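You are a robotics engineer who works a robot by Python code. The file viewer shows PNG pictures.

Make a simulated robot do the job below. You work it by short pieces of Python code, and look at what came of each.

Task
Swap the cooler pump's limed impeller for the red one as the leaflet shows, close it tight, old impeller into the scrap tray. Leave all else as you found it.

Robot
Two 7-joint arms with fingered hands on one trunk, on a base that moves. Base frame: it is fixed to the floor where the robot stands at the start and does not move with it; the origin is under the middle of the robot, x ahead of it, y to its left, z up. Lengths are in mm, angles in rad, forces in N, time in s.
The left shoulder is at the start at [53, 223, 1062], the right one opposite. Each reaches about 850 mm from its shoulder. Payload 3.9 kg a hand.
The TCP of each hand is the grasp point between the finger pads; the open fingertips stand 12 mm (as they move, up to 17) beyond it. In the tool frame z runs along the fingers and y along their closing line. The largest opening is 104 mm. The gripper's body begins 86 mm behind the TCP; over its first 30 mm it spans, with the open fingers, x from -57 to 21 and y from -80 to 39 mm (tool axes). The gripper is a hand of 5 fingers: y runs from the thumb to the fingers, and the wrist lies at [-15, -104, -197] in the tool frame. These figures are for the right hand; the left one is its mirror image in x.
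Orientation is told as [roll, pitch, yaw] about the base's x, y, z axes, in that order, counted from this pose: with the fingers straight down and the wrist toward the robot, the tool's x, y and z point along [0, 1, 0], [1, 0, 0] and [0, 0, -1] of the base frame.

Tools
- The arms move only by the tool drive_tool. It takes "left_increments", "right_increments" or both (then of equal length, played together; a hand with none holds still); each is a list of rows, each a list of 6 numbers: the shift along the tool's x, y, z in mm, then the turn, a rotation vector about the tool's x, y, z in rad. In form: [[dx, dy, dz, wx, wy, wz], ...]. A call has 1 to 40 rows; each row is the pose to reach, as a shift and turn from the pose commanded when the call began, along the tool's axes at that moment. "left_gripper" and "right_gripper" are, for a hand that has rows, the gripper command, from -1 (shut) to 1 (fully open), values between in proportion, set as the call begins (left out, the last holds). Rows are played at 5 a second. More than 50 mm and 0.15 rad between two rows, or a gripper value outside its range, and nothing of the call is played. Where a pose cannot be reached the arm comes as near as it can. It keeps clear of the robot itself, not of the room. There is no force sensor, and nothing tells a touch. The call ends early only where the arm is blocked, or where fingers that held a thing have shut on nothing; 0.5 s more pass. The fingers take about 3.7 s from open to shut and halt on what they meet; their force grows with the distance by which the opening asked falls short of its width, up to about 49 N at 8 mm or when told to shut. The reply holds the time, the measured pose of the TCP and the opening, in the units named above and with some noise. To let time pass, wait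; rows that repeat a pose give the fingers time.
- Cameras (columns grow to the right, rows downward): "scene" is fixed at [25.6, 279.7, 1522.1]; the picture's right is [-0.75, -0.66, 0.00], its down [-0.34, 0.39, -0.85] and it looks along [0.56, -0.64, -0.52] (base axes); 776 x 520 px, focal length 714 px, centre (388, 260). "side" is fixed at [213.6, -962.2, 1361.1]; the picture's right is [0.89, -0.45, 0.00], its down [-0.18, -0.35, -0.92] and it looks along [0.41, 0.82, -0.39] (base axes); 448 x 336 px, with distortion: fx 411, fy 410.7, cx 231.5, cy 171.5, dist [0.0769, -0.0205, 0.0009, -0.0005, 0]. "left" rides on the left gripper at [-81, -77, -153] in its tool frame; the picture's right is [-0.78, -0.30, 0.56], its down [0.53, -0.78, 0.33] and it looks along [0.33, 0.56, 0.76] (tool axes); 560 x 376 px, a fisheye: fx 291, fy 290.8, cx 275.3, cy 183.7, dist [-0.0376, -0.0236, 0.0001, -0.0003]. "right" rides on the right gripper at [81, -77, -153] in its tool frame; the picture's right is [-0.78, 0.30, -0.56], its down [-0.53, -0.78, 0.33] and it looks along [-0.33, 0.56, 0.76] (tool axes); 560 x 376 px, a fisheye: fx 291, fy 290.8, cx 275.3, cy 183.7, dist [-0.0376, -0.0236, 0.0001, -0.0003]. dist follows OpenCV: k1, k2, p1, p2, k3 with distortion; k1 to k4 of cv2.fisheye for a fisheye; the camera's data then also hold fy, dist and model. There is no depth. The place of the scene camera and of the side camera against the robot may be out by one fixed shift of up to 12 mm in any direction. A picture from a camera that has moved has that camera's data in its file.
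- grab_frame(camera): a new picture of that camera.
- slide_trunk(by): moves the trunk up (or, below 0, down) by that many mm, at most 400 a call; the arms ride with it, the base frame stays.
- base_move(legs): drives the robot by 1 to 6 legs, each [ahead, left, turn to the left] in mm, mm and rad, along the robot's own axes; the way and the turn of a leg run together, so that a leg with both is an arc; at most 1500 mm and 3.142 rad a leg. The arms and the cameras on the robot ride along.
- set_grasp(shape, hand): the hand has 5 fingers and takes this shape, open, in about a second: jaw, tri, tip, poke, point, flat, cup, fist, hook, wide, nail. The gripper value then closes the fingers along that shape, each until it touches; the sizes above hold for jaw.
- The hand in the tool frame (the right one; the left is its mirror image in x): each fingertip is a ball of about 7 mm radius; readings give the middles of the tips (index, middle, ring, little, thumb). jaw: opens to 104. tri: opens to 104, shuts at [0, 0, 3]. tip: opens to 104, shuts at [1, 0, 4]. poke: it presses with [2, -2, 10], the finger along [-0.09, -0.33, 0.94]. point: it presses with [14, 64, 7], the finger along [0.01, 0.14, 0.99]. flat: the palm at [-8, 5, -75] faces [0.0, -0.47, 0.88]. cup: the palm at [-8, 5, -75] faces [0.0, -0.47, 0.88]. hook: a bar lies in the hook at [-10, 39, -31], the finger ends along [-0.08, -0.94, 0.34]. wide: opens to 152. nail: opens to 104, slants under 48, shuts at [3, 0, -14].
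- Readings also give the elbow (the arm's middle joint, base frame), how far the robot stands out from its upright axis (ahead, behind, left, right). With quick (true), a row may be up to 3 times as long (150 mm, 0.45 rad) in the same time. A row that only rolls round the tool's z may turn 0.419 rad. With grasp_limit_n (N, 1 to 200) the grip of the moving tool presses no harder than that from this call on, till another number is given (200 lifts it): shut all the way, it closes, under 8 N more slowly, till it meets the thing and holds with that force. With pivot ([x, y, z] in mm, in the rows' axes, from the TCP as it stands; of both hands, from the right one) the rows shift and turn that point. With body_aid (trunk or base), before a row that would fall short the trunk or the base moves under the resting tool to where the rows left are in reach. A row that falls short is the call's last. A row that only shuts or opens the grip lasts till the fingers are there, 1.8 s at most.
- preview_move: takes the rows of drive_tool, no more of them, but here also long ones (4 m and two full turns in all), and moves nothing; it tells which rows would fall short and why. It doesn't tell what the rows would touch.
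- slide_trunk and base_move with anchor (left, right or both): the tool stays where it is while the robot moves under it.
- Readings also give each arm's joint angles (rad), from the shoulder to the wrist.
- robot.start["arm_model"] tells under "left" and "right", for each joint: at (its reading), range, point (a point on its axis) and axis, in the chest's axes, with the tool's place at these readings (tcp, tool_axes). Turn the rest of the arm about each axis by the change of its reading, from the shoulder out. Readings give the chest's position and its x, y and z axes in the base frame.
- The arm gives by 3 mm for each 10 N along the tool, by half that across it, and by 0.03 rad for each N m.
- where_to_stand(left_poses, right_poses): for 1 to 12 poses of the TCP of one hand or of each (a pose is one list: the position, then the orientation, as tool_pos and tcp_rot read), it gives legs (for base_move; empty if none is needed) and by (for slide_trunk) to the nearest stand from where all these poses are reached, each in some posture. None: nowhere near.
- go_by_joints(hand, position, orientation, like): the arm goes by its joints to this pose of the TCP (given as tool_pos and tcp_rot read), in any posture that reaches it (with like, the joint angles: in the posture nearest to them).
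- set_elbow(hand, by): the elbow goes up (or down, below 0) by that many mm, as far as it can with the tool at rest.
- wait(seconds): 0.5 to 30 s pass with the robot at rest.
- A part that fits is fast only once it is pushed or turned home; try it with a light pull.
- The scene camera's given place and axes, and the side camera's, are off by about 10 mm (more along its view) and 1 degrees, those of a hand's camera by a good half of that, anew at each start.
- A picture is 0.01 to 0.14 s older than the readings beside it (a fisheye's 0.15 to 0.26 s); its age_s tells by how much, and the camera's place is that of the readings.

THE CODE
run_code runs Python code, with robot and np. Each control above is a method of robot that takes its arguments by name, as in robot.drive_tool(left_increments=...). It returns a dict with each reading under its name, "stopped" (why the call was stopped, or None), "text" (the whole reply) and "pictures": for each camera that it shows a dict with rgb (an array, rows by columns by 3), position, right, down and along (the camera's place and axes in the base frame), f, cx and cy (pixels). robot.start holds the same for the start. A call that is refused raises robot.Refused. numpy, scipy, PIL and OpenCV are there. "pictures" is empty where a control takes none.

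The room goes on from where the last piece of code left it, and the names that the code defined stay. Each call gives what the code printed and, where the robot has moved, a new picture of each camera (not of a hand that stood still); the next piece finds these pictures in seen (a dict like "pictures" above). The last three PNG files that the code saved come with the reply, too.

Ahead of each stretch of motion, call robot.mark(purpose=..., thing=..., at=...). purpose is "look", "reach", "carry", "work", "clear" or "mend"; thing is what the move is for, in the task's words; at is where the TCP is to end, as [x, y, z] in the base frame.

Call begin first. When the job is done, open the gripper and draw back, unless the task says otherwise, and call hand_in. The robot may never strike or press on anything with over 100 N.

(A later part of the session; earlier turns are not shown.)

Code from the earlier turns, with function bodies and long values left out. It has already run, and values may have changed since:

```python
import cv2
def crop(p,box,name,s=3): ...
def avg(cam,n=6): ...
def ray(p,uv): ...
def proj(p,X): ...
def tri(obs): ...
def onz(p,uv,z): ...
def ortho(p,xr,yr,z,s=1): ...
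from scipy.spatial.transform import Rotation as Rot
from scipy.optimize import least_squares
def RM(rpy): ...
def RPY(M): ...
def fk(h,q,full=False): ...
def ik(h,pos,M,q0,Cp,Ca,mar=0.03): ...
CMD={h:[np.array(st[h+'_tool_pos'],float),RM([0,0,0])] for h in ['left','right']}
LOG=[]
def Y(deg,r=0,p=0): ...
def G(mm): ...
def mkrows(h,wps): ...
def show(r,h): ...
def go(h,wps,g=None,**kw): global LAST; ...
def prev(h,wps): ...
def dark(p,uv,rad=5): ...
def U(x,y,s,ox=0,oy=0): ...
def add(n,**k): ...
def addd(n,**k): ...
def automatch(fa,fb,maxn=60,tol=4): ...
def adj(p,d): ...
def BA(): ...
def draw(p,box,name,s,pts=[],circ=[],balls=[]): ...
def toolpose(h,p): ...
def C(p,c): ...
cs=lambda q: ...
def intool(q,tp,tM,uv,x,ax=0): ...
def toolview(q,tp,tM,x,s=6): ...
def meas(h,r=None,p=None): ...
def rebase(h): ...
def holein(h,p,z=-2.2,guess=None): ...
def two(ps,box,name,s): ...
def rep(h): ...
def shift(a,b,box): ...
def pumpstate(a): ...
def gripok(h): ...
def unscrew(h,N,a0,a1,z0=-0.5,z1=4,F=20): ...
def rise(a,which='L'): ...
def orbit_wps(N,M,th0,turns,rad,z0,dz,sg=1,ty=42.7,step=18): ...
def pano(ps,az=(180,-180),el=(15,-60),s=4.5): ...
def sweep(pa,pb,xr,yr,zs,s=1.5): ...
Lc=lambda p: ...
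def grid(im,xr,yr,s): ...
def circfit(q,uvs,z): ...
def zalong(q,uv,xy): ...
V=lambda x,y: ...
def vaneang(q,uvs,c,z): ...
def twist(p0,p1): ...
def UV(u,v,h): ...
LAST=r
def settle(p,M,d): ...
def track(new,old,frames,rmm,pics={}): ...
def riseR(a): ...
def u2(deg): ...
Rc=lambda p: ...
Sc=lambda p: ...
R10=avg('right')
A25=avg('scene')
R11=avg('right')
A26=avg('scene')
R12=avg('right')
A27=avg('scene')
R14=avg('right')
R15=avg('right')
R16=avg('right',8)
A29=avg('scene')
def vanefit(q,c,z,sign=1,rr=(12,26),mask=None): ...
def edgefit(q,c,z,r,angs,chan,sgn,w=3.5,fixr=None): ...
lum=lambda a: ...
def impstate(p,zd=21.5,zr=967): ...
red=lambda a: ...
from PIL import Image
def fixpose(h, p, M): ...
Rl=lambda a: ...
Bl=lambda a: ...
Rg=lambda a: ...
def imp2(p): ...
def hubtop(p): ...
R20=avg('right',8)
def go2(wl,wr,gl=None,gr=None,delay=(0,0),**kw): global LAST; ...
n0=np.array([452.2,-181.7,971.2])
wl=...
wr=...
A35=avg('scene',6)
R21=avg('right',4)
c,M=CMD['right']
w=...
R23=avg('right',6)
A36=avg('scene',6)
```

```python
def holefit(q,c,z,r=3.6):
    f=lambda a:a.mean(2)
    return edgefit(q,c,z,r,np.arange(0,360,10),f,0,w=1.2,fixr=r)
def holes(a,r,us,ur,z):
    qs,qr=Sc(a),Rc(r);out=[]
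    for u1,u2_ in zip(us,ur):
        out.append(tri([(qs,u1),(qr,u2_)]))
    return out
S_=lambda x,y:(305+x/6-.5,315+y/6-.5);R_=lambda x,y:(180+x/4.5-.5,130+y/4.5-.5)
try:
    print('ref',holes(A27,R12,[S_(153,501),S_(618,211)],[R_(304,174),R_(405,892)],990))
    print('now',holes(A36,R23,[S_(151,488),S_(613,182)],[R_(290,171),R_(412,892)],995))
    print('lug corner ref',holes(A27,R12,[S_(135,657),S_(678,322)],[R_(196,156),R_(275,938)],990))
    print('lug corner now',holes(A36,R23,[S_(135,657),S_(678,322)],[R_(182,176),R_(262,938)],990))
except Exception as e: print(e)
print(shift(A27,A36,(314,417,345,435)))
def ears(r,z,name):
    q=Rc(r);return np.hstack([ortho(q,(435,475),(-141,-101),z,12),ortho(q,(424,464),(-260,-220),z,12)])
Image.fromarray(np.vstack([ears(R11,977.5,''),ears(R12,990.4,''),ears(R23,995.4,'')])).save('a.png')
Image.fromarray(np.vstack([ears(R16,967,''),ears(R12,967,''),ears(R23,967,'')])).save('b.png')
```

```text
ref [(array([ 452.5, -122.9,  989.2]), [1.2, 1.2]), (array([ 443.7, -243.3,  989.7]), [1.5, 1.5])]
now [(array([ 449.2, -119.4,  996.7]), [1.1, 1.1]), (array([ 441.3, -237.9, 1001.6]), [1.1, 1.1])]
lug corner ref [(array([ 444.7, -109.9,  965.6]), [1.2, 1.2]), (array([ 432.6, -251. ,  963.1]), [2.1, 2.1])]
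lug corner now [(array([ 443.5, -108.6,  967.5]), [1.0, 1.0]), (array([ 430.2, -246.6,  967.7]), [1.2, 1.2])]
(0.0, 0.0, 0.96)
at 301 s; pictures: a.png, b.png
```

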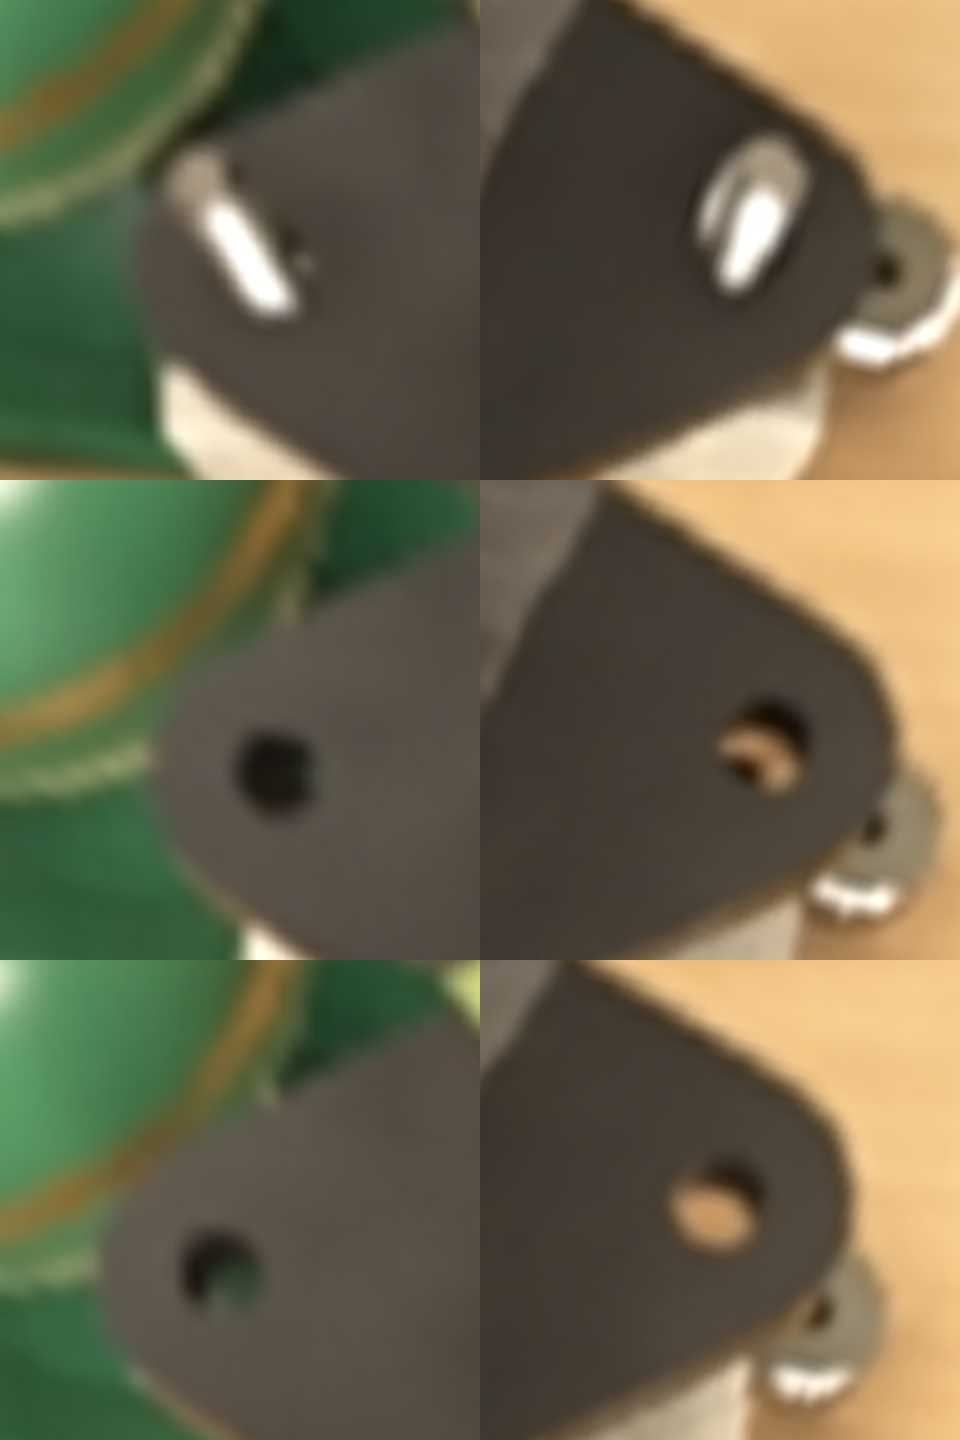

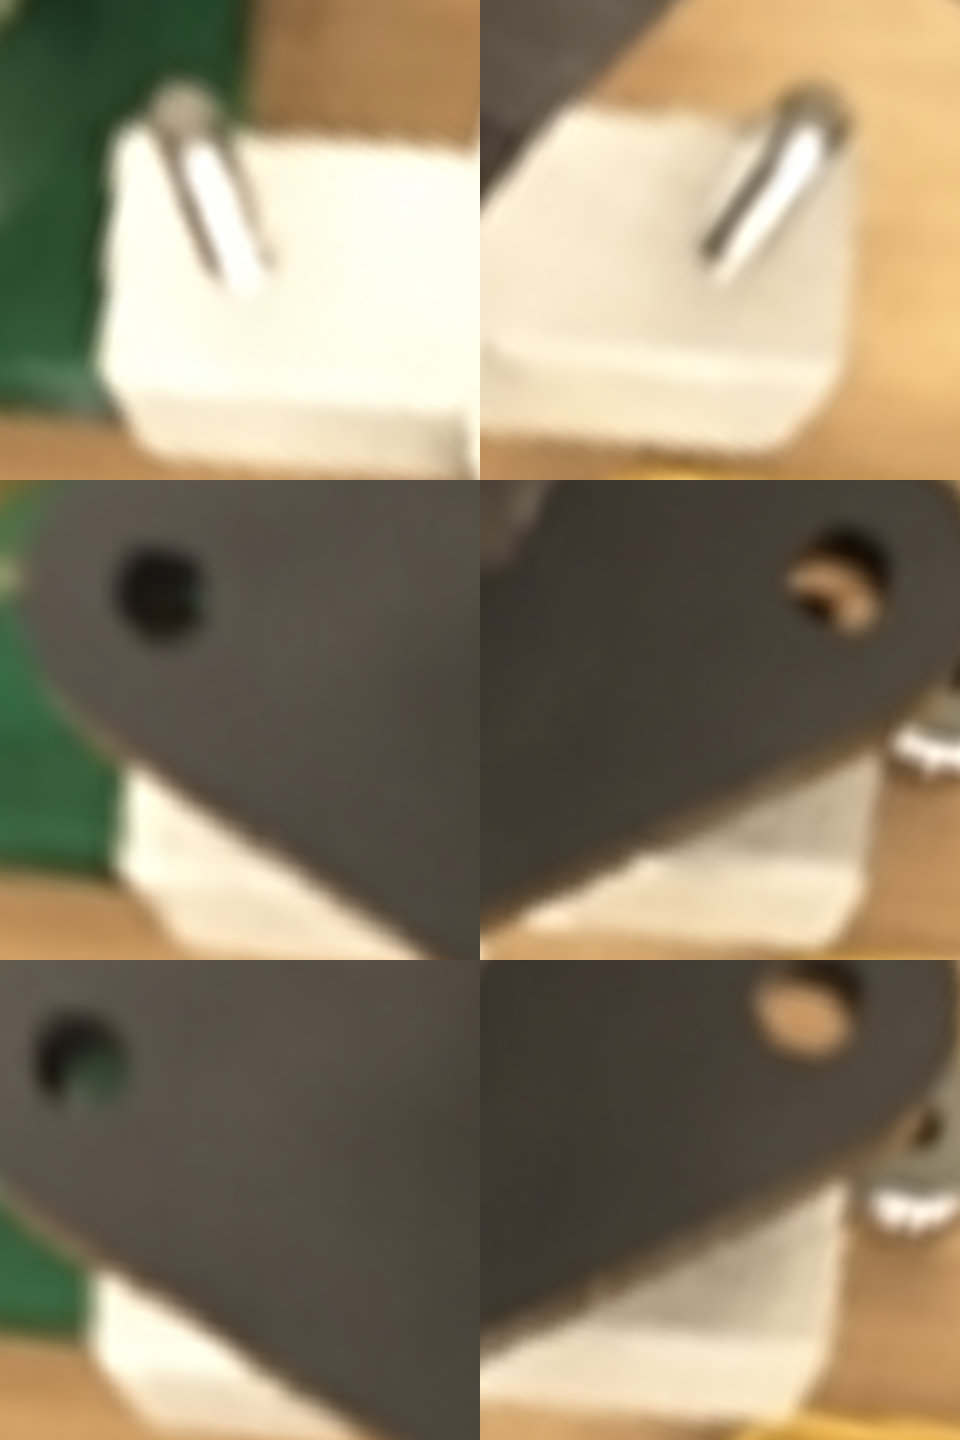

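```python
def patch(q,X,h,s=4): return ortho(q,(X[0]-h,X[0]+h),(X[1]-h,X[1]+h),X[2],s).astype(np.float32)
def lmatch(qref,q,X,h,m=5,s=4):
    t=patch(qref,X,h,s);b=patch(q,X,h+m,s)
    c=cv2.matchTemplate(b,t,cv2.TM_CCOEFF_NORMED);_,v,_,l=cv2.minMaxLoc(c)
    return np.array(X,float)+[m-l[1]/s,m-l[0]/s,0],v
def moved(q,x):
    r=dict(q);Rm=Rot.from_rotvec(x[3:]).as_matrix()
    r['position']=q['position']+x[:3]
    for k in ('right','down','along'): r[k]=Rm@q[k]
    return r
def register(qref,q,LM,vb=True):
    obs=[]
    for X,h in LM:
        X2,v=lmatch(qref,q,X,h)
        if v>0.8: obs.append((np.array(X,float),np.ravel(proj(q,X2)),v))
        elif vb: print('  skip',np.round(X),round(v,2))
    f=lambda x:np.r_[np.concatenate([np.ravel(proj(moved(q,x),X))-uv for X,uv,v in obs]),x[:3]*0.1,x[3:]*20]
    s=least_squares(f,np.zeros(6),loss='soft_l1',f_scale=0.3,x_scale=[1,1,1,.005,.005,.005])
    if vb: print('  reg',s.x[:3].round(1),np.degrees(s.x[3:]).round(2),'res',np.hypot(*s.fun[:-6].reshape(-1,2).T).round(1))
    return moved(q,s.x)
Image.fromarray(np.hstack([x['rgb'][:,100:360] for x in (R16,R12,R23)])).resize((1950,940),Image.LANCZOS).save('a.png')
```

```text
at 301 s; pictures: a.png
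```

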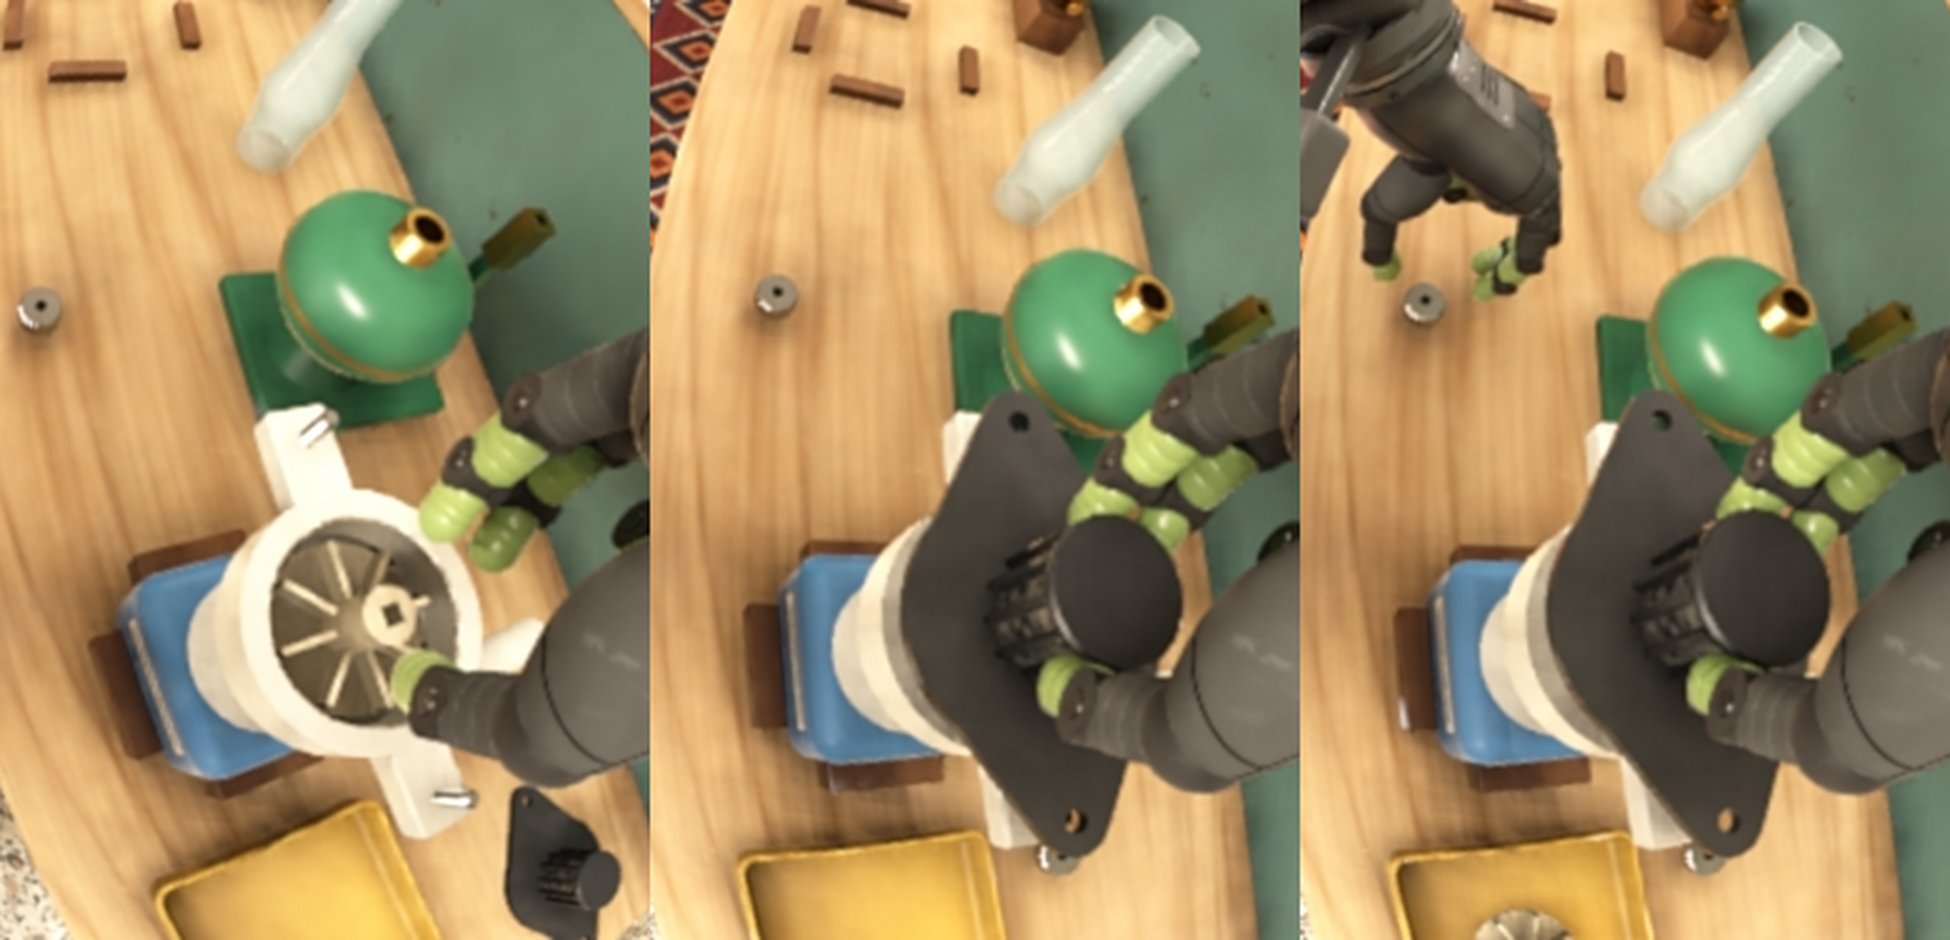

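```python
q16=Rc(R16);W_=lambda x,y:(100+x/2.5,y/2.5)
LM=[(onz(q16,W_(41,306),817),16),(onz(q16,W_(430,232),936),16),(onz(q16,W_(222,278),812),14),(onz(q16,W_(160,882),825),16),(onz(q16,W_(372,803),825),12),(onz(q16,W_(92,640),820),14),(onz(q16,W_(128,755),820),14),(onz(q16,W_(220,795),820),10),
    (np.array([439.5,-110.5,964.]),5),(np.array([431.5,-249.5,958.]),4.5),(onz(q16,W_(188,25),810),22),(onz(q16,W_(541,218),955),10)]
def cover(a,r,gs=None,zg=None,vb=True):
    q=register(q16,Rc(r),LM,vb);return q
q10,q11,q12,q23=[cover(None,r) for r in (R10,R11,R12,R23)]
qs=Sc(A35)
stL=tri([(qs,(320+61/7-.5,350+369/7-.5)),(q16,np.ravel(proj(q16,np.array([475-108/12,-101-185/12,967]))))])
stR=tri([(qs,(320+605/7-.5,350+38/7-.5)),(q16,np.ravel(proj(q16,np.array([464-116/12,-220-333/12,967]))))])
print('stud tops',stL,stR)
for nm,q,a,us,ur in (('ref',q12,A27,[S_(153,501),S_(618,211)],[R_(304,174),R_(405,892)]),('now',q23,A36,[S_(151,488),S_(613,182)],[R_(290,171),R_(412,892)])):
    for u1,u2_,st in zip(us,ur,(stL,stR)):
        X,e=tri([(Sc(a),u1),(q,u2_)]);print(nm,X,e,'minus stud',(X-st[0]).round(1))
print('pump now vs A29',shift(A29,A35,(318,398,350,436)),shift(A29,A35,(398,350,422,382)))
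```

```text
reg [ 0.2 -0.   1.2] [-0.06  0.11  0.02] res [0.4 0.4 0.  0.5 1.  0.3 0.6 3.  0.3 0.4 0.3 0.4]
  reg [ 0.   1.2 -0.4] [-0.03  0.15 -0.04] res [0.2 0.2 0.2 0.4 0.3 0.6 0.9 2.9 0.3 0.2 0.2 0.3]
  reg [ 1.   2.  -0.1] [-0.08 -0.15  0.08] res [0.1 0.3 0.2 0.8 1.8 0.2 0.6 2.9 0.4 0.4 0.2 0.6]
  skip [ 484. -278.  825.] 0.71
  reg [ 0.3 -2.7 -0. ] [ 0.23 -0.12  0.04] res [0.6 0.3 0.1 0.6 0.1 4.5 2.6 1.5 0.9 0.3 0.2]
stud tops (array([ 454.5, -120.9,  984.5]), [0.0, 0.0]) (array([ 444.8, -240.7,  983.6]), [0.4, 0.4])
ref [ 452.  -121.9  990.8] [0.5, 0.5] minus stud [-2.5 -1.   6.3]
ref [ 442.8 -240.9  992.3] [0.5, 0.5] minus stud [-2.  -0.2  8.7]
now [ 450.7 -120.6  995.2] [0.8, 0.8] minus stud [-3.8  0.3 10.7]
now [ 443.4 -240.5  999. ] [1.0, 1.0] minus stud [-1.4  0.2 15.4]
pump now vs A29 (0.0, 0.0, 0.98) (0.0, -0.2, 0.95)
at 301 s; pictures: none, as the robot has not moved
```

```python
from scipy.ndimage import map_coordinates,gaussian_filter1d
def outline(Rb=43,re=11,d=60):
    al=np.arcsin((Rb-re)/d);P=[];N=[]
    for sx in (1,-1):
        for t in np.linspace(-al,al,14): n=np.array([sx*np.cos(t),np.sin(t)]);P.append(Rb*n);N.append(n)
        for sy in (1,-1):
            n=np.array([sx*np.cos(al),sy*np.sin(al)])
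            for t in np.linspace(0.05,.95,14):P.append((1-t)*Rb*n+t*(re*n+[0,sy*d]));N.append(n)
            for t in np.linspace(al,np.pi/2,7): n=np.array([sx*np.cos(t),sy*np.sin(t)]);P.append(re*n+[0,sy*d]);N.append(n)
    return np.c_[np.array(P),np.zeros(len(P))],np.c_[np.array(N),np.zeros(len(P))]
def T6(x,P): return Rot.from_rotvec(np.radians(x[3:6])).apply(P)+x[:3]
def cmodel(x,q,sh):
    P,N=outline(sh[0],sh[1]);Rm=Rot.from_rotvec(np.radians(x[3:6]))
    near=np.einsum('ij,ij->i',Rm.apply(N),q['position']-T6(x,P))>0;P[near,2]=-sh[2]
    th=np.radians(np.arange(0,360,6));Nk=np.c_[np.cos(th),np.sin(th),0*th];Pk=Nk*sh[3]+[0,0,sh[4]]
    return np.vstack([P,Pk]),np.vstack([N,Nk]),len(P)
def cedges(x,q,sh,w):
    P,N,n=cmodel(x,q,sh);g=q['rgb'].astype(np.float32)[...,1];out=[];ss=np.arange(-w,w+.01,.1)
    for i,(p_,n_) in enumerate(zip(P,N)):
        uv=proj(q,T6(x,p_+ss[:,None]*n_));v=map_coordinates(g,[uv[:,1],uv[:,0]],order=1)
        dv=gaussian_filter1d(v,4,order=1,mode='nearest');k=int(np.argmax(dv))
        if 4<k<len(ss)-5 and v[max(0,k-15)]<85 and v[min(len(ss)-1,k+15)]-v[max(0,k-15)]>35: out.append((i,uv[k]))
    return out
def cres(x,q,sh,E):
    P,N,n=cmodel(x,q,sh);i=[e[0] for e in E];uv=np.array([e[1] for e in E])
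    Tn=np.cross([0,0,1],N[i]);a=proj(q,T6(x,P[i]));t=proj(q,T6(x,P[i]+Tn*.5))-a;t/=np.linalg.norm(t,axis=1)[:,None]
    return t[:,0]*(uv-a)[:,1]-t[:,1]*(uv-a)[:,0]
def cfit(qs_,x,sh,free=False):
    x=np.array(x,float);sh=np.array(sh,float)
    for w in (5,3.5,2.5,2.5):
        Es=[cedges(x,q,sh,w) for q in qs_]
        if free:
            s=least_squares(lambda y:np.r_[np.concatenate([cres(y[:6],q,y[6:],E) for q,E in zip(qs_,Es)])],np.r_[x,sh],loss='cauchy',f_scale=.4);x,sh=s.x[:6],s.x[6:]
        else:
            s=least_squares(lambda y:np.concatenate([cres(y,q,sh,E) for q,E in zip(qs_,Es)]),x,loss='cauchy',f_scale=.4);x=s.x
    H=T6(x,np.array([[0,60,-sh[2]],[0,-60,-sh[2]]]))
    print(x.round(2),sh.round(1),[len(E) for E in Es],'med',np.median(abs(s.fun)).round(2),'holes(bottom)',H.round(1).tolist())
    return x,sh,H
x10,sh,H10=cfit([q10,Sc(A25)],[449.5,-181,972,0,0,-4.7],[43,11,4.5,20,36],True)
x11,_,H11=cfit([q11,Sc(A26)],[449.5,-181,977.5,0,0,-4.7],sh,True)
x12,sh,H12=cfit([q12,Sc(A27)],[448,-181,991,0,0,-4.],sh,True)
x23,_,H23=cfit([q23,Sc(A36)],[447,-180.5,996,0,0,-3],sh,True)
print()
x10,_,H10=cfit([q10,Sc(A25)],x10,sh);x11,_,H11=cfit([q11,Sc(A26)],x11,sh);x12,_,H12=cfit([q12,Sc(A27)],x12,sh);x23,_,H23=cfit([q23,Sc(A36)],x23,sh)
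cfit([q23],x23,sh);cfit([Sc(A36)],x23,sh)
```

```text
[ 4.4856e+02 -1.8102e+02  9.7230e+02 -4.0000e-01 -7.4000e-01 -4.7100e+00] [42.  10.9  3.5 19.8 37.6] [108, 116] med 0.24 holes(bottom) [[453.5, -121.2, 968.4], [443.7, -240.8, 969.2]]
[ 4.4790e+02 -1.8065e+02  9.8007e+02  6.0000e-02 -1.0600e+00 -4.7800e+00] [41.   9.6  9.8 18.9 35.3] [114, 126] med 0.43 holes(bottom) [[453.1, -120.9, 970.3], [443.1, -240.4, 970.1]]
[ 4.4755e+02 -1.8137e+02  9.9317e+02 -2.6000e-01 -1.4100e+00 -4.4800e+00] [41.1 10.   8.  18.7 36.5] [105, 106] med 0.44 holes(bottom) [[452.4, -121.6, 985.0], [443.1, -241.2, 985.4]]
code93:3: RuntimeWarning: invalid value encountered in arcsin
  al=np.arcsin((Rb-re)/d);P=[];N=[]
[ 447.23 -180.51  997.73   -1.7     2.53   -4.29] [42.5 11.   5.5 20.2 33.9] [101, 82] med 0.35 holes(bottom) [[451.4, -120.9, 990.4], [442.5, -240.5, 994.1]]

[ 4.4820e+02 -1.8066e+02  9.7501e+02  7.6000e-01 -3.2000e-01 -4.4900e+00] [41.1 10.   8.  18.7 36.5] [107, 126] med 0.37 holes(bottom) [[452.9, -120.7, 967.8], [443.6, -240.4, 966.2]]
[ 4.4783e+02 -1.8057e+02  9.7941e+02 -2.8000e-01 -1.7000e+00 -4.9300e+00] [41.1 10.   8.  18.7 36.5] [114, 127] med 0.45 holes(bottom) [[453.2, -120.8, 971.2], [442.9, -240.4, 971.6]]
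[ 4.4748e+02 -1.8137e+02  9.9323e+02 -3.2000e-01 -1.4100e+00 -4.5200e+00] [41.1 10.   8.  18.7 36.5] [104, 105] med 0.4 holes(bottom) [[452.4, -121.6, 984.9], [442.9, -241.2, 985.5]]
[ 446.62 -180.15  999.12   -1.17   -1.59   -4.29] [41.1 10.   8.  18.7 36.5] [99, 92] med 0.47 holes(bottom) [[451.3, -120.5, 989.9], [442.3, -240.1, 992.3]]
[ 4.4591e+02 -1.8084e+02  9.9934e+02 -2.1500e+00 -8.5000e-01 -4.1200e+00] [41.1 10.   8.  18.7 36.5] [99] med 0.27 holes(bottom) [[450.3, -121.3, 989.1], [441.7, -240.9, 993.6]]
[ 4.4837e+02 -1.8071e+02  9.9835e+02 -1.1800e+00 -2.6000e-01 -3.3800e+00] [41.1 10.   8.  18.7 36.5] [106] med 0.24 holes(bottom) [[451.9, -121.0, 989.1], [444.9, -240.8, 991.6]]
at 301 s; pictures: none, as the robot has not moved
```

```python
np.set_printoptions(suppress=True)
sh=np.array([42,10.9,4.2,19.9,36.8])
def cviz(x,q,box,s):
    im=cv2.resize(q['rgb'][box[1]:box[3],box[0]:box[2]],None,fx=s,fy=s,interpolation=cv2.INTER_CUBIC)
    P,N,n=cmodel(x,q,sh);th=np.radians(np.arange(0,360,30));c=np.c_[np.cos(th),np.sin(th),0*th]*3.5
    for uv in proj(q,T6(x,np.vstack([P,c+[0,60,0],c-[0,60,0]]))): cv2.circle(im,tuple(int(t) for t in (uv+.5-box[:2])*s),1,(0,255,255),-1)
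    for i,uv in cedges(x,q,sh,2.5): cv2.circle(im,tuple(int(t) for t in (uv+.5-box[:2])*s),1,(255,0,255),-1)
    return im
x10,_,H10=cfit([q10,Sc(A25)],[449,-181,972,0,0,-4.7],sh);x11,_,H11=cfit([q11,Sc(A26)],[449,-181,977.5,0,0,-4.7],sh);x12,_,H12=cfit([q12,Sc(A27)],[448,-181,991,0,0,-4.],sh);x23,_,H23=cfit([q23,Sc(A36)],[447.5,-180.5,997,-1.5,0,-3.5],sh)
cfit([q23],x23,sh);cfit([Sc(A36)],x23,sh);cfit([q10],x10,sh);cfit([Sc(A25)],x10,sh)
Image.fromarray(np.hstack([cviz(x10,q10,(190,145,325,350),5),cviz(x23,q23,(190,145,325,350),5)])).save('a.png')
Image.fromarray(np.hstack([cviz(x10,Sc(A25),(312,325,425,430),7),cviz(x23,Sc(A36),(312,325,425,430),7)])).save('b.png')
```

```text
[ 448.47 -180.97  972.83   -0.35   -0.33   -4.79] [42.  10.9  4.2 19.9 36.8] [108, 116] med 0.27 holes(bottom) [[453.5, -121.2, 968.3], [443.5, -240.8, 969.0]]
[ 448.48 -181.13  976.78   -0.86   -1.9    -4.78] [42.  10.9  4.2 19.9 36.8] [110, 120] med 0.42 holes(bottom) [[453.6, -121.4, 971.8], [443.6, -241.0, 973.4]]
[ 447.98 -181.75  990.78   -0.88   -1.33   -4.49] [42.  10.9  4.2 19.9 36.8] [102, 99] med 0.41 holes(bottom) [[452.8, -122.0, 985.7], [443.4, -241.6, 987.4]]
[ 447.14 -180.85  996.82   -1.67   -2.33   -3.93] [42.  10.9  4.2 19.9 36.8] [97, 83] med 0.37 holes(bottom) [[451.5, -121.1, 991.0], [443.2, -240.8, 994.3]]
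[ 446.88 -181.12  996.22   -2.36    0.06   -3.96] [42.  10.9  4.2 19.9 36.8] [104] med 0.25 holes(bottom) [[451.0, -121.5, 989.6], [442.7, -241.1, 994.5]]
[ 446.89 -178.97  998.56   -1.55    1.76   -2.84] [42.  10.9  4.2 19.9 36.8] [113] med 0.25 holes(bottom) [[449.7, -119.2, 992.7], [443.8, -239.0, 996.0]]
[ 448.33 -181.11  972.96   -0.62   -0.49   -4.92] [42.  10.9  4.2 19.9 36.8] [107] med 0.25 holes(bottom) [[453.5, -121.4, 968.1], [443.2, -240.9, 969.4]]
[ 449.64 -181.77  971.91   -0.13   -0.83   -3.91] [42.  10.9  4.2 19.9 36.8] [118] med 0.26 holes(bottom) [[453.8, -121.9, 967.6], [445.6, -241.6, 967.8]]
at 301 s; pictures: a.png, b.png
```

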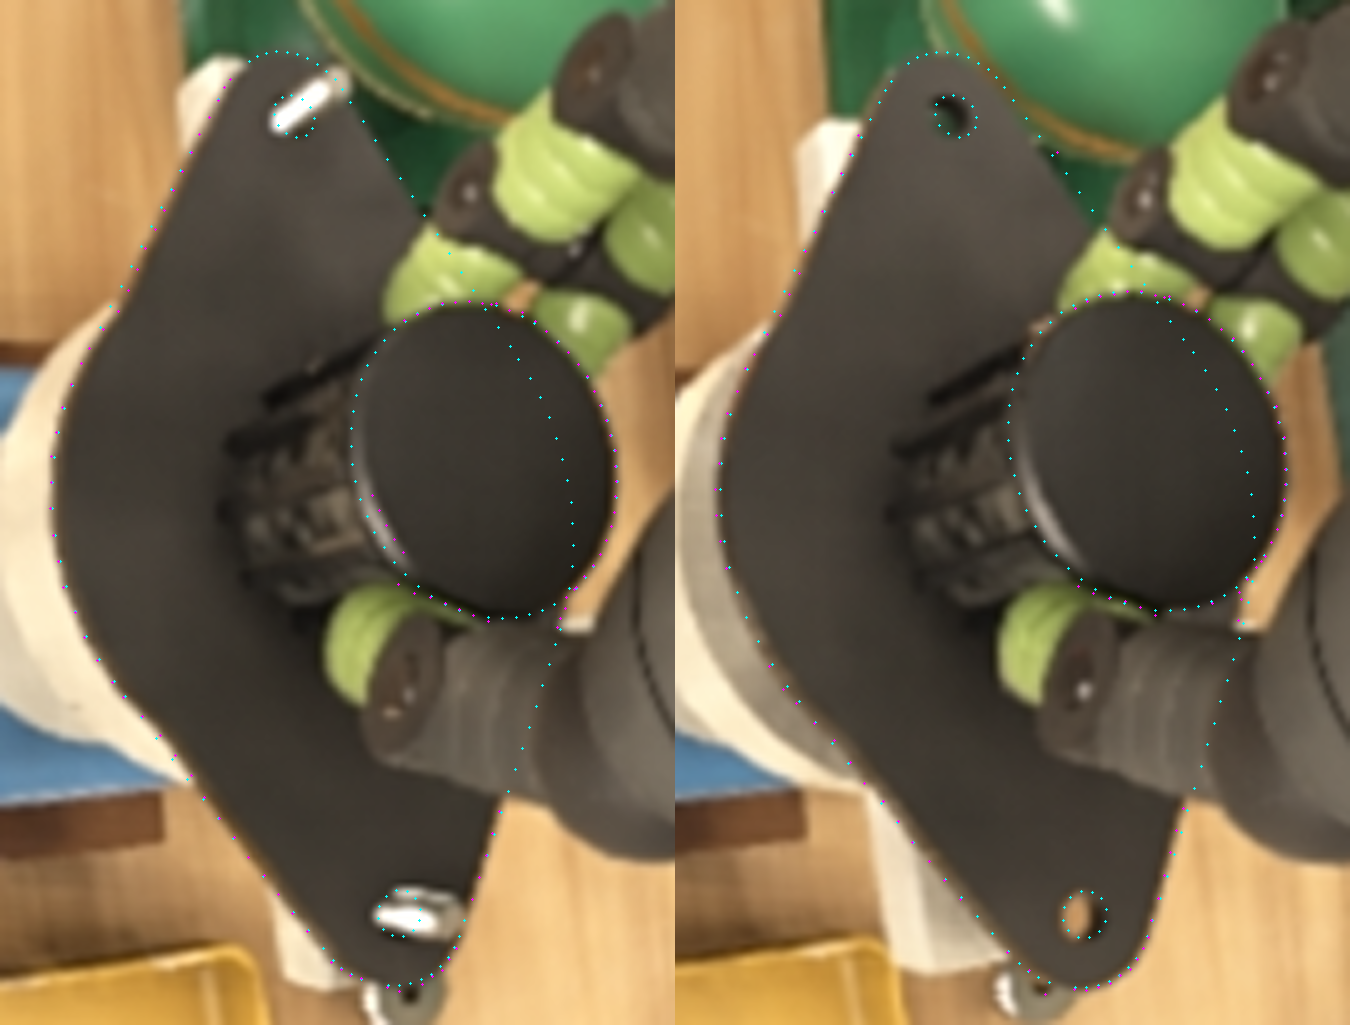

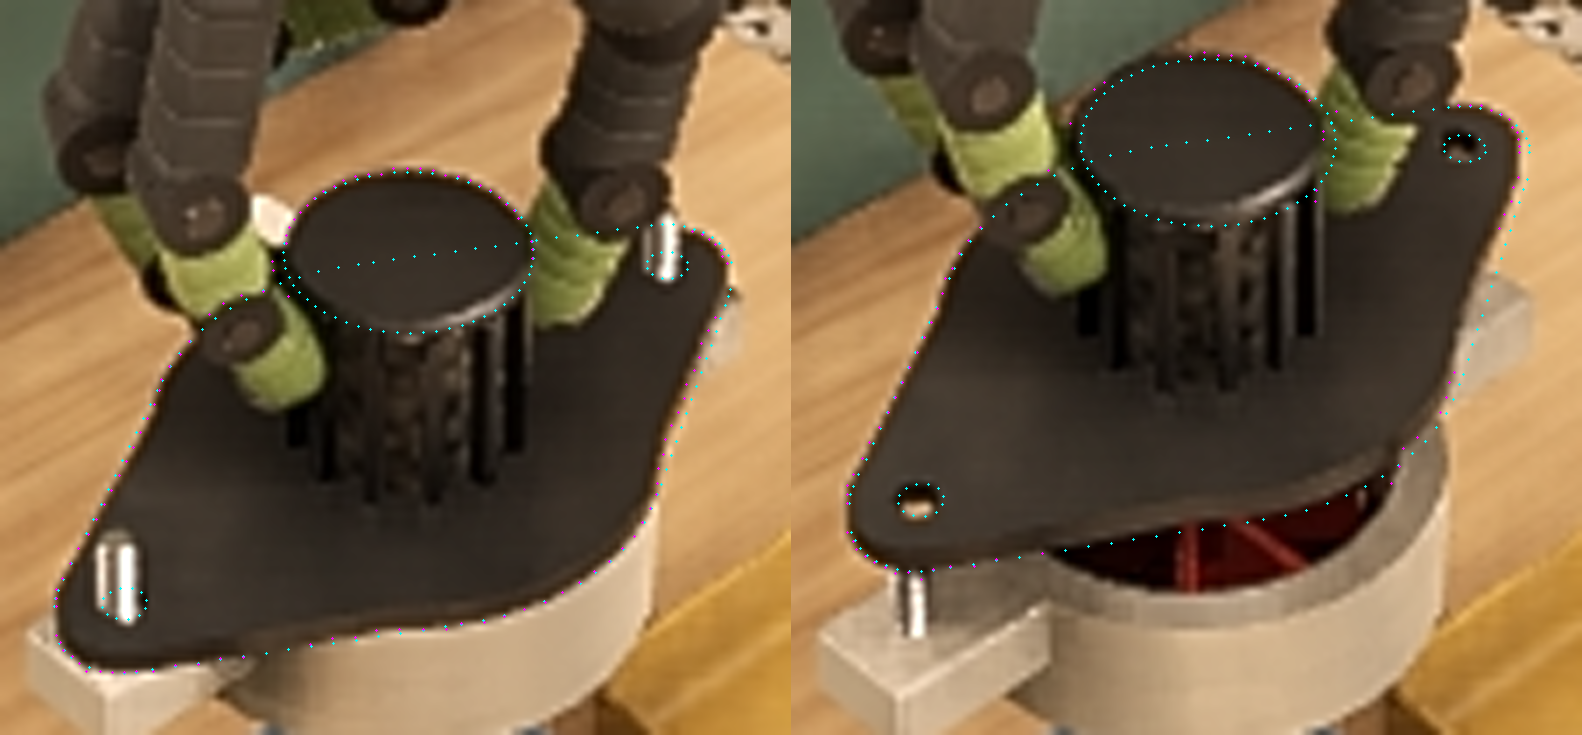

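```python
robot.mark(purpose='carry',thing='pump cover onto the studs',at=[450,-182,1000])
c,M=CMD['right'];M2=Rot.from_rotvec(np.radians([1.3,0,0])).as_matrix()@Y(53.9)
go('right',[(c+[1.2,-0.4,-2],M2),(c+[1.6,-0.5,-4.5],M2),(c+[1.6,-0.5,-5.5],M2),(c+[1.6,-0.5,-5.7],M2)])
def cstate(x):
    r=avg('right',6);a=avg('scene',6);q=register(q16,Rc(r),LM,False)
    x,_,H=cfit([q,Sc(a)],x,sh);cfit([q],x,sh);print('   vs seated',(H-H10).round(1).tolist());return r,a,q,x
R24,A37,q24,x24=cstate(x23+[1.5,0,-5.7,1.3,1,-1])
two([R12,R24],(180,130,340,360),'b.png',4.5)
two([A27,A37],(305,315,440,450),'a.png',6)
```

```text
right t 302.1 stop None pos [451.0, -181.3, 1018.2] cmd [ 450.3 -182.3 1017.8] rot [ 0.9 -1.  54. ] cmd [ 0.8 -1.1 53.9] open 27.5
[ 449.25 -180.16  991.29   -0.29   -1.32   -4.78] [42.  10.9  4.2 19.9 36.8] [101, 95] med 0.44 holes(bottom) [[454.3, -120.4, 986.9], [444.3, -240.0, 987.3]]
[ 448.75 -180.3   991.37   -0.51   -0.65   -4.68] [42.  10.9  4.2 19.9 36.8] [98] med 0.31 holes(bottom) [[453.7, -120.5, 986.7], [443.9, -240.1, 987.7]]
   vs seated [[0.8, 0.8, 18.6], [0.9, 0.8, 18.4]]
at 302 s; pictures: scene, right, side, b.png, a.png
```

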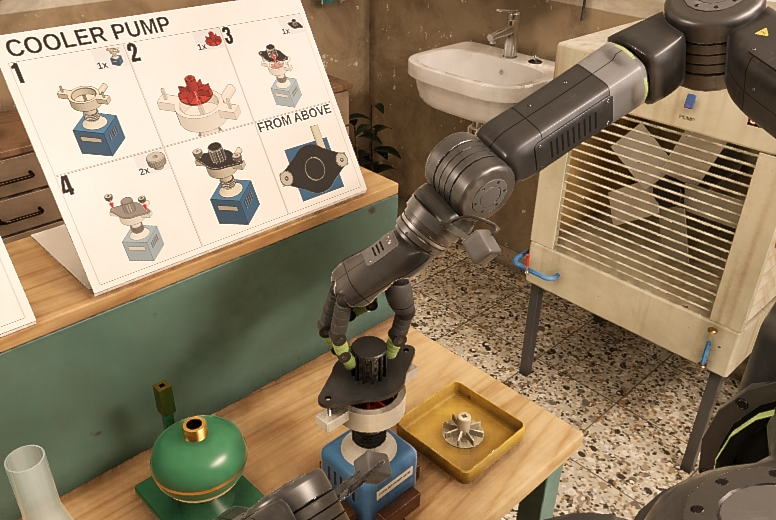

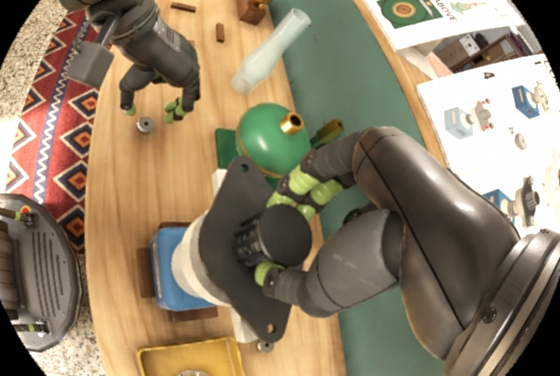

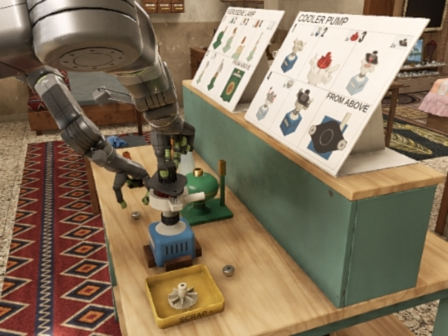

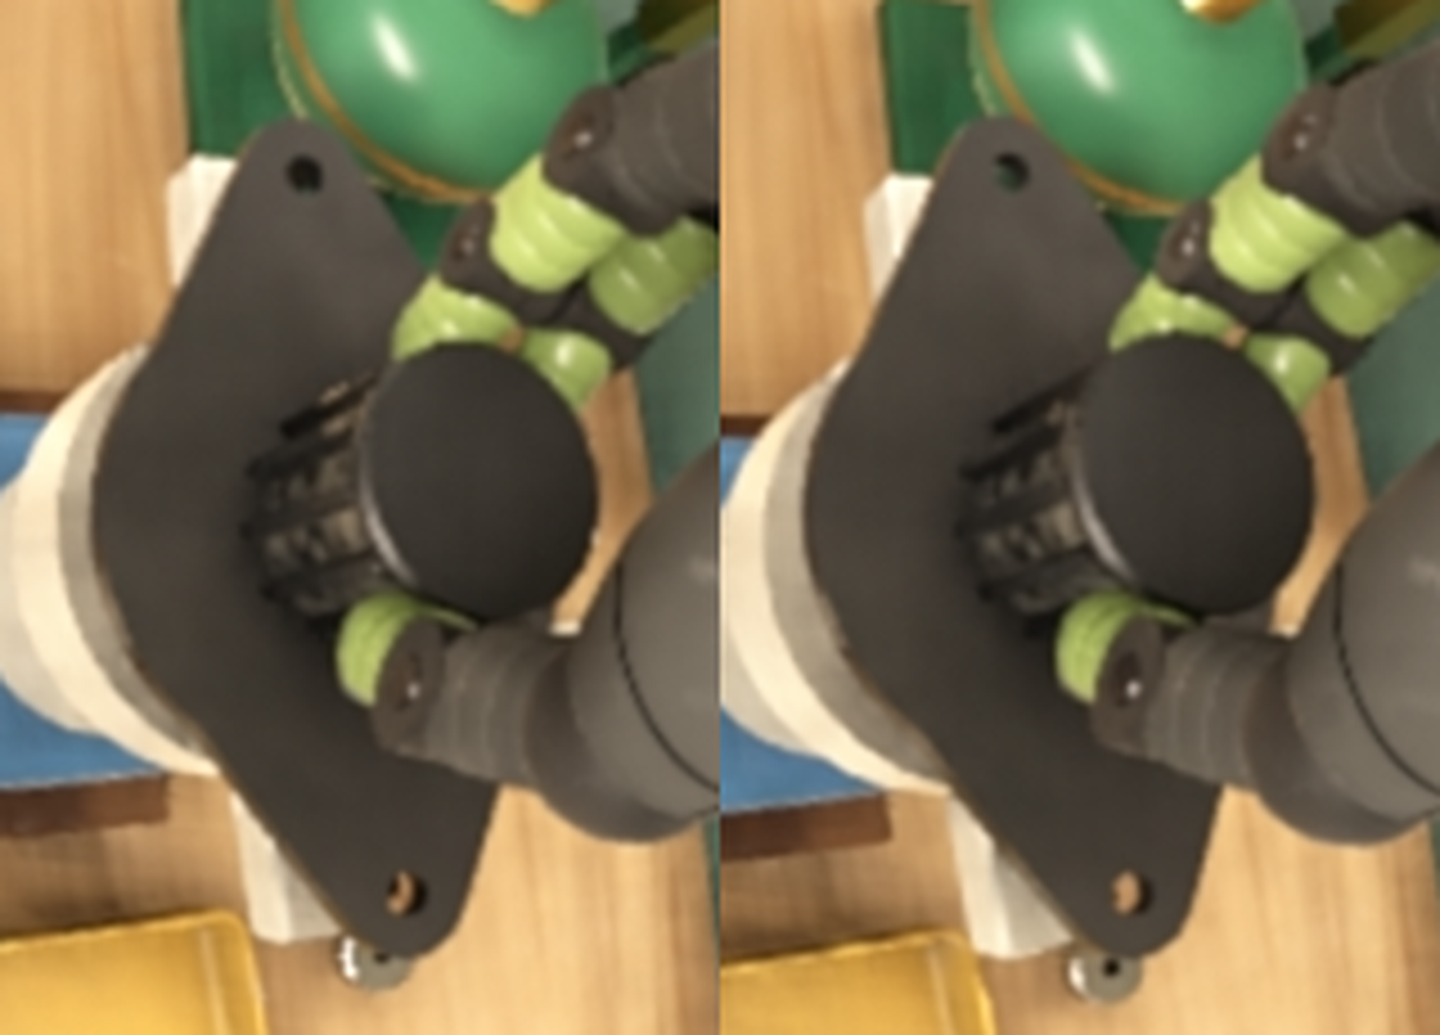

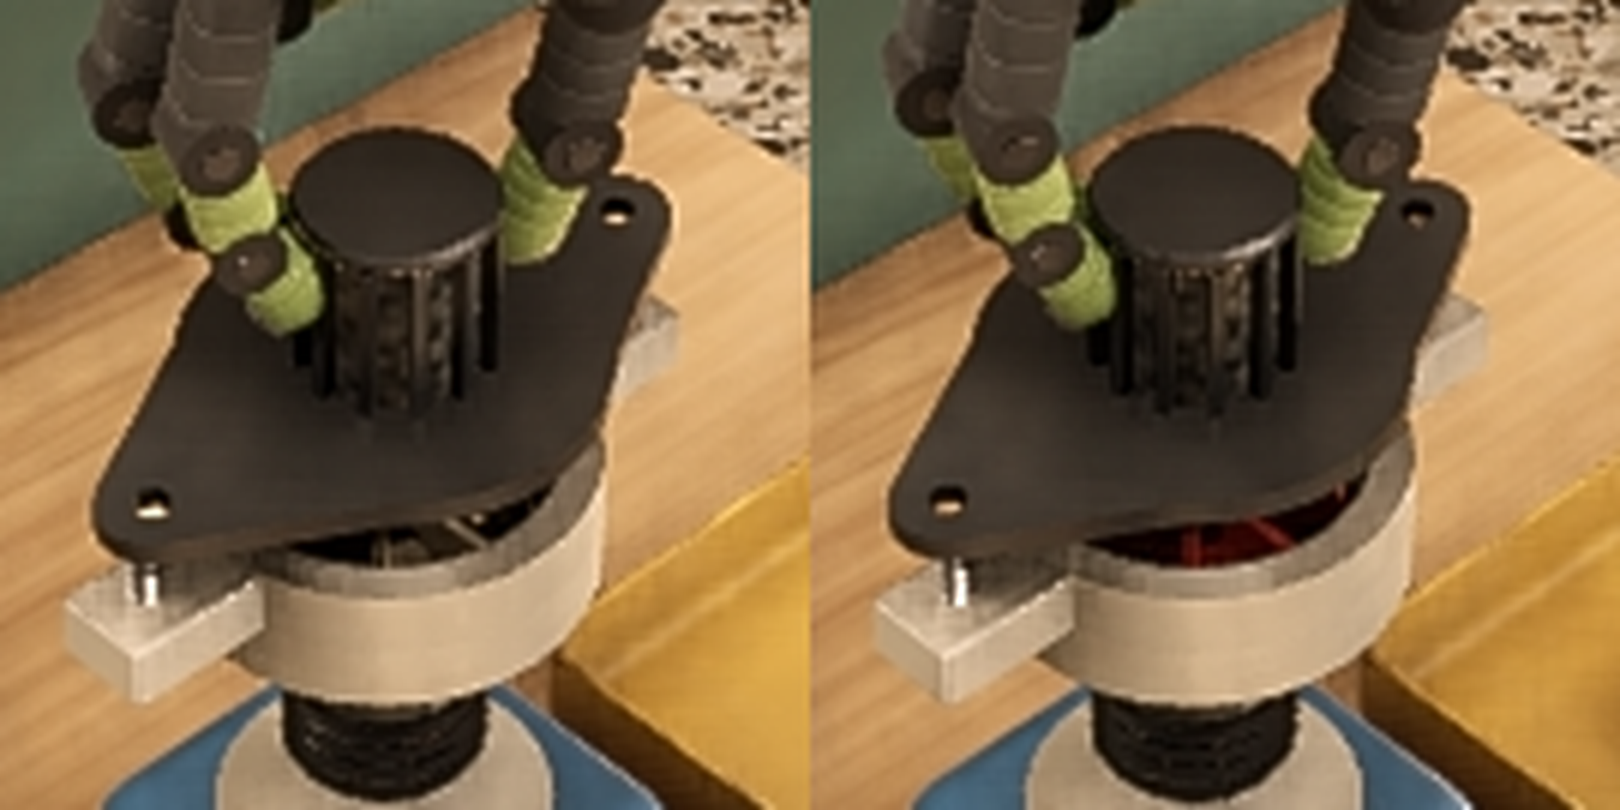

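```python
c,M=CMD['right']
d=np.array([-0.55,-0.7,0])
go('right',[(c+d+[0,0,-0.5],M),(c+d+[0,0,-1.8],M),(c+d+[0,0,-3.5],M),(c+d+[0,0,-5.2],M),(c+d+[0,0,-5.5],M)])
R25,A38,q25,x25=cstate(x24+[-.5,-.7,-5.5,0,0,0])
two([R24,R25],(180,130,340,360),'b.png',4.5)
two([A37,A38],(305,315,440,450),'a.png',6)
```

```text
right t 303.8 stop None pos [450.5, -183.0, 1013.1] cmd [ 449.8 -183.  1012.3] rot [ 0.9 -1.1 53.9] cmd [ 0.8 -1.1 53.9] open 27.5
[ 448.67 -180.81  986.39    0.58    0.99   -4.44] [42.  10.9  4.2 19.9 36.8] [102, 100] med 0.31 holes(bottom) [[453.2, -120.9, 982.8], [443.9, -240.6, 981.6]]
[ 448.76 -180.99  985.73   -0.14    2.24   -4.74] [42.  10.9  4.2 19.9 36.8] [102] med 0.23 holes(bottom) [[453.6, -121.2, 981.3], [443.6, -240.8, 981.8]]
   vs seated [[-0.3, 0.3, 14.5], [0.5, 0.2, 12.6]]
at 304 s; pictures: scene, right, side, b.png, a.png
```

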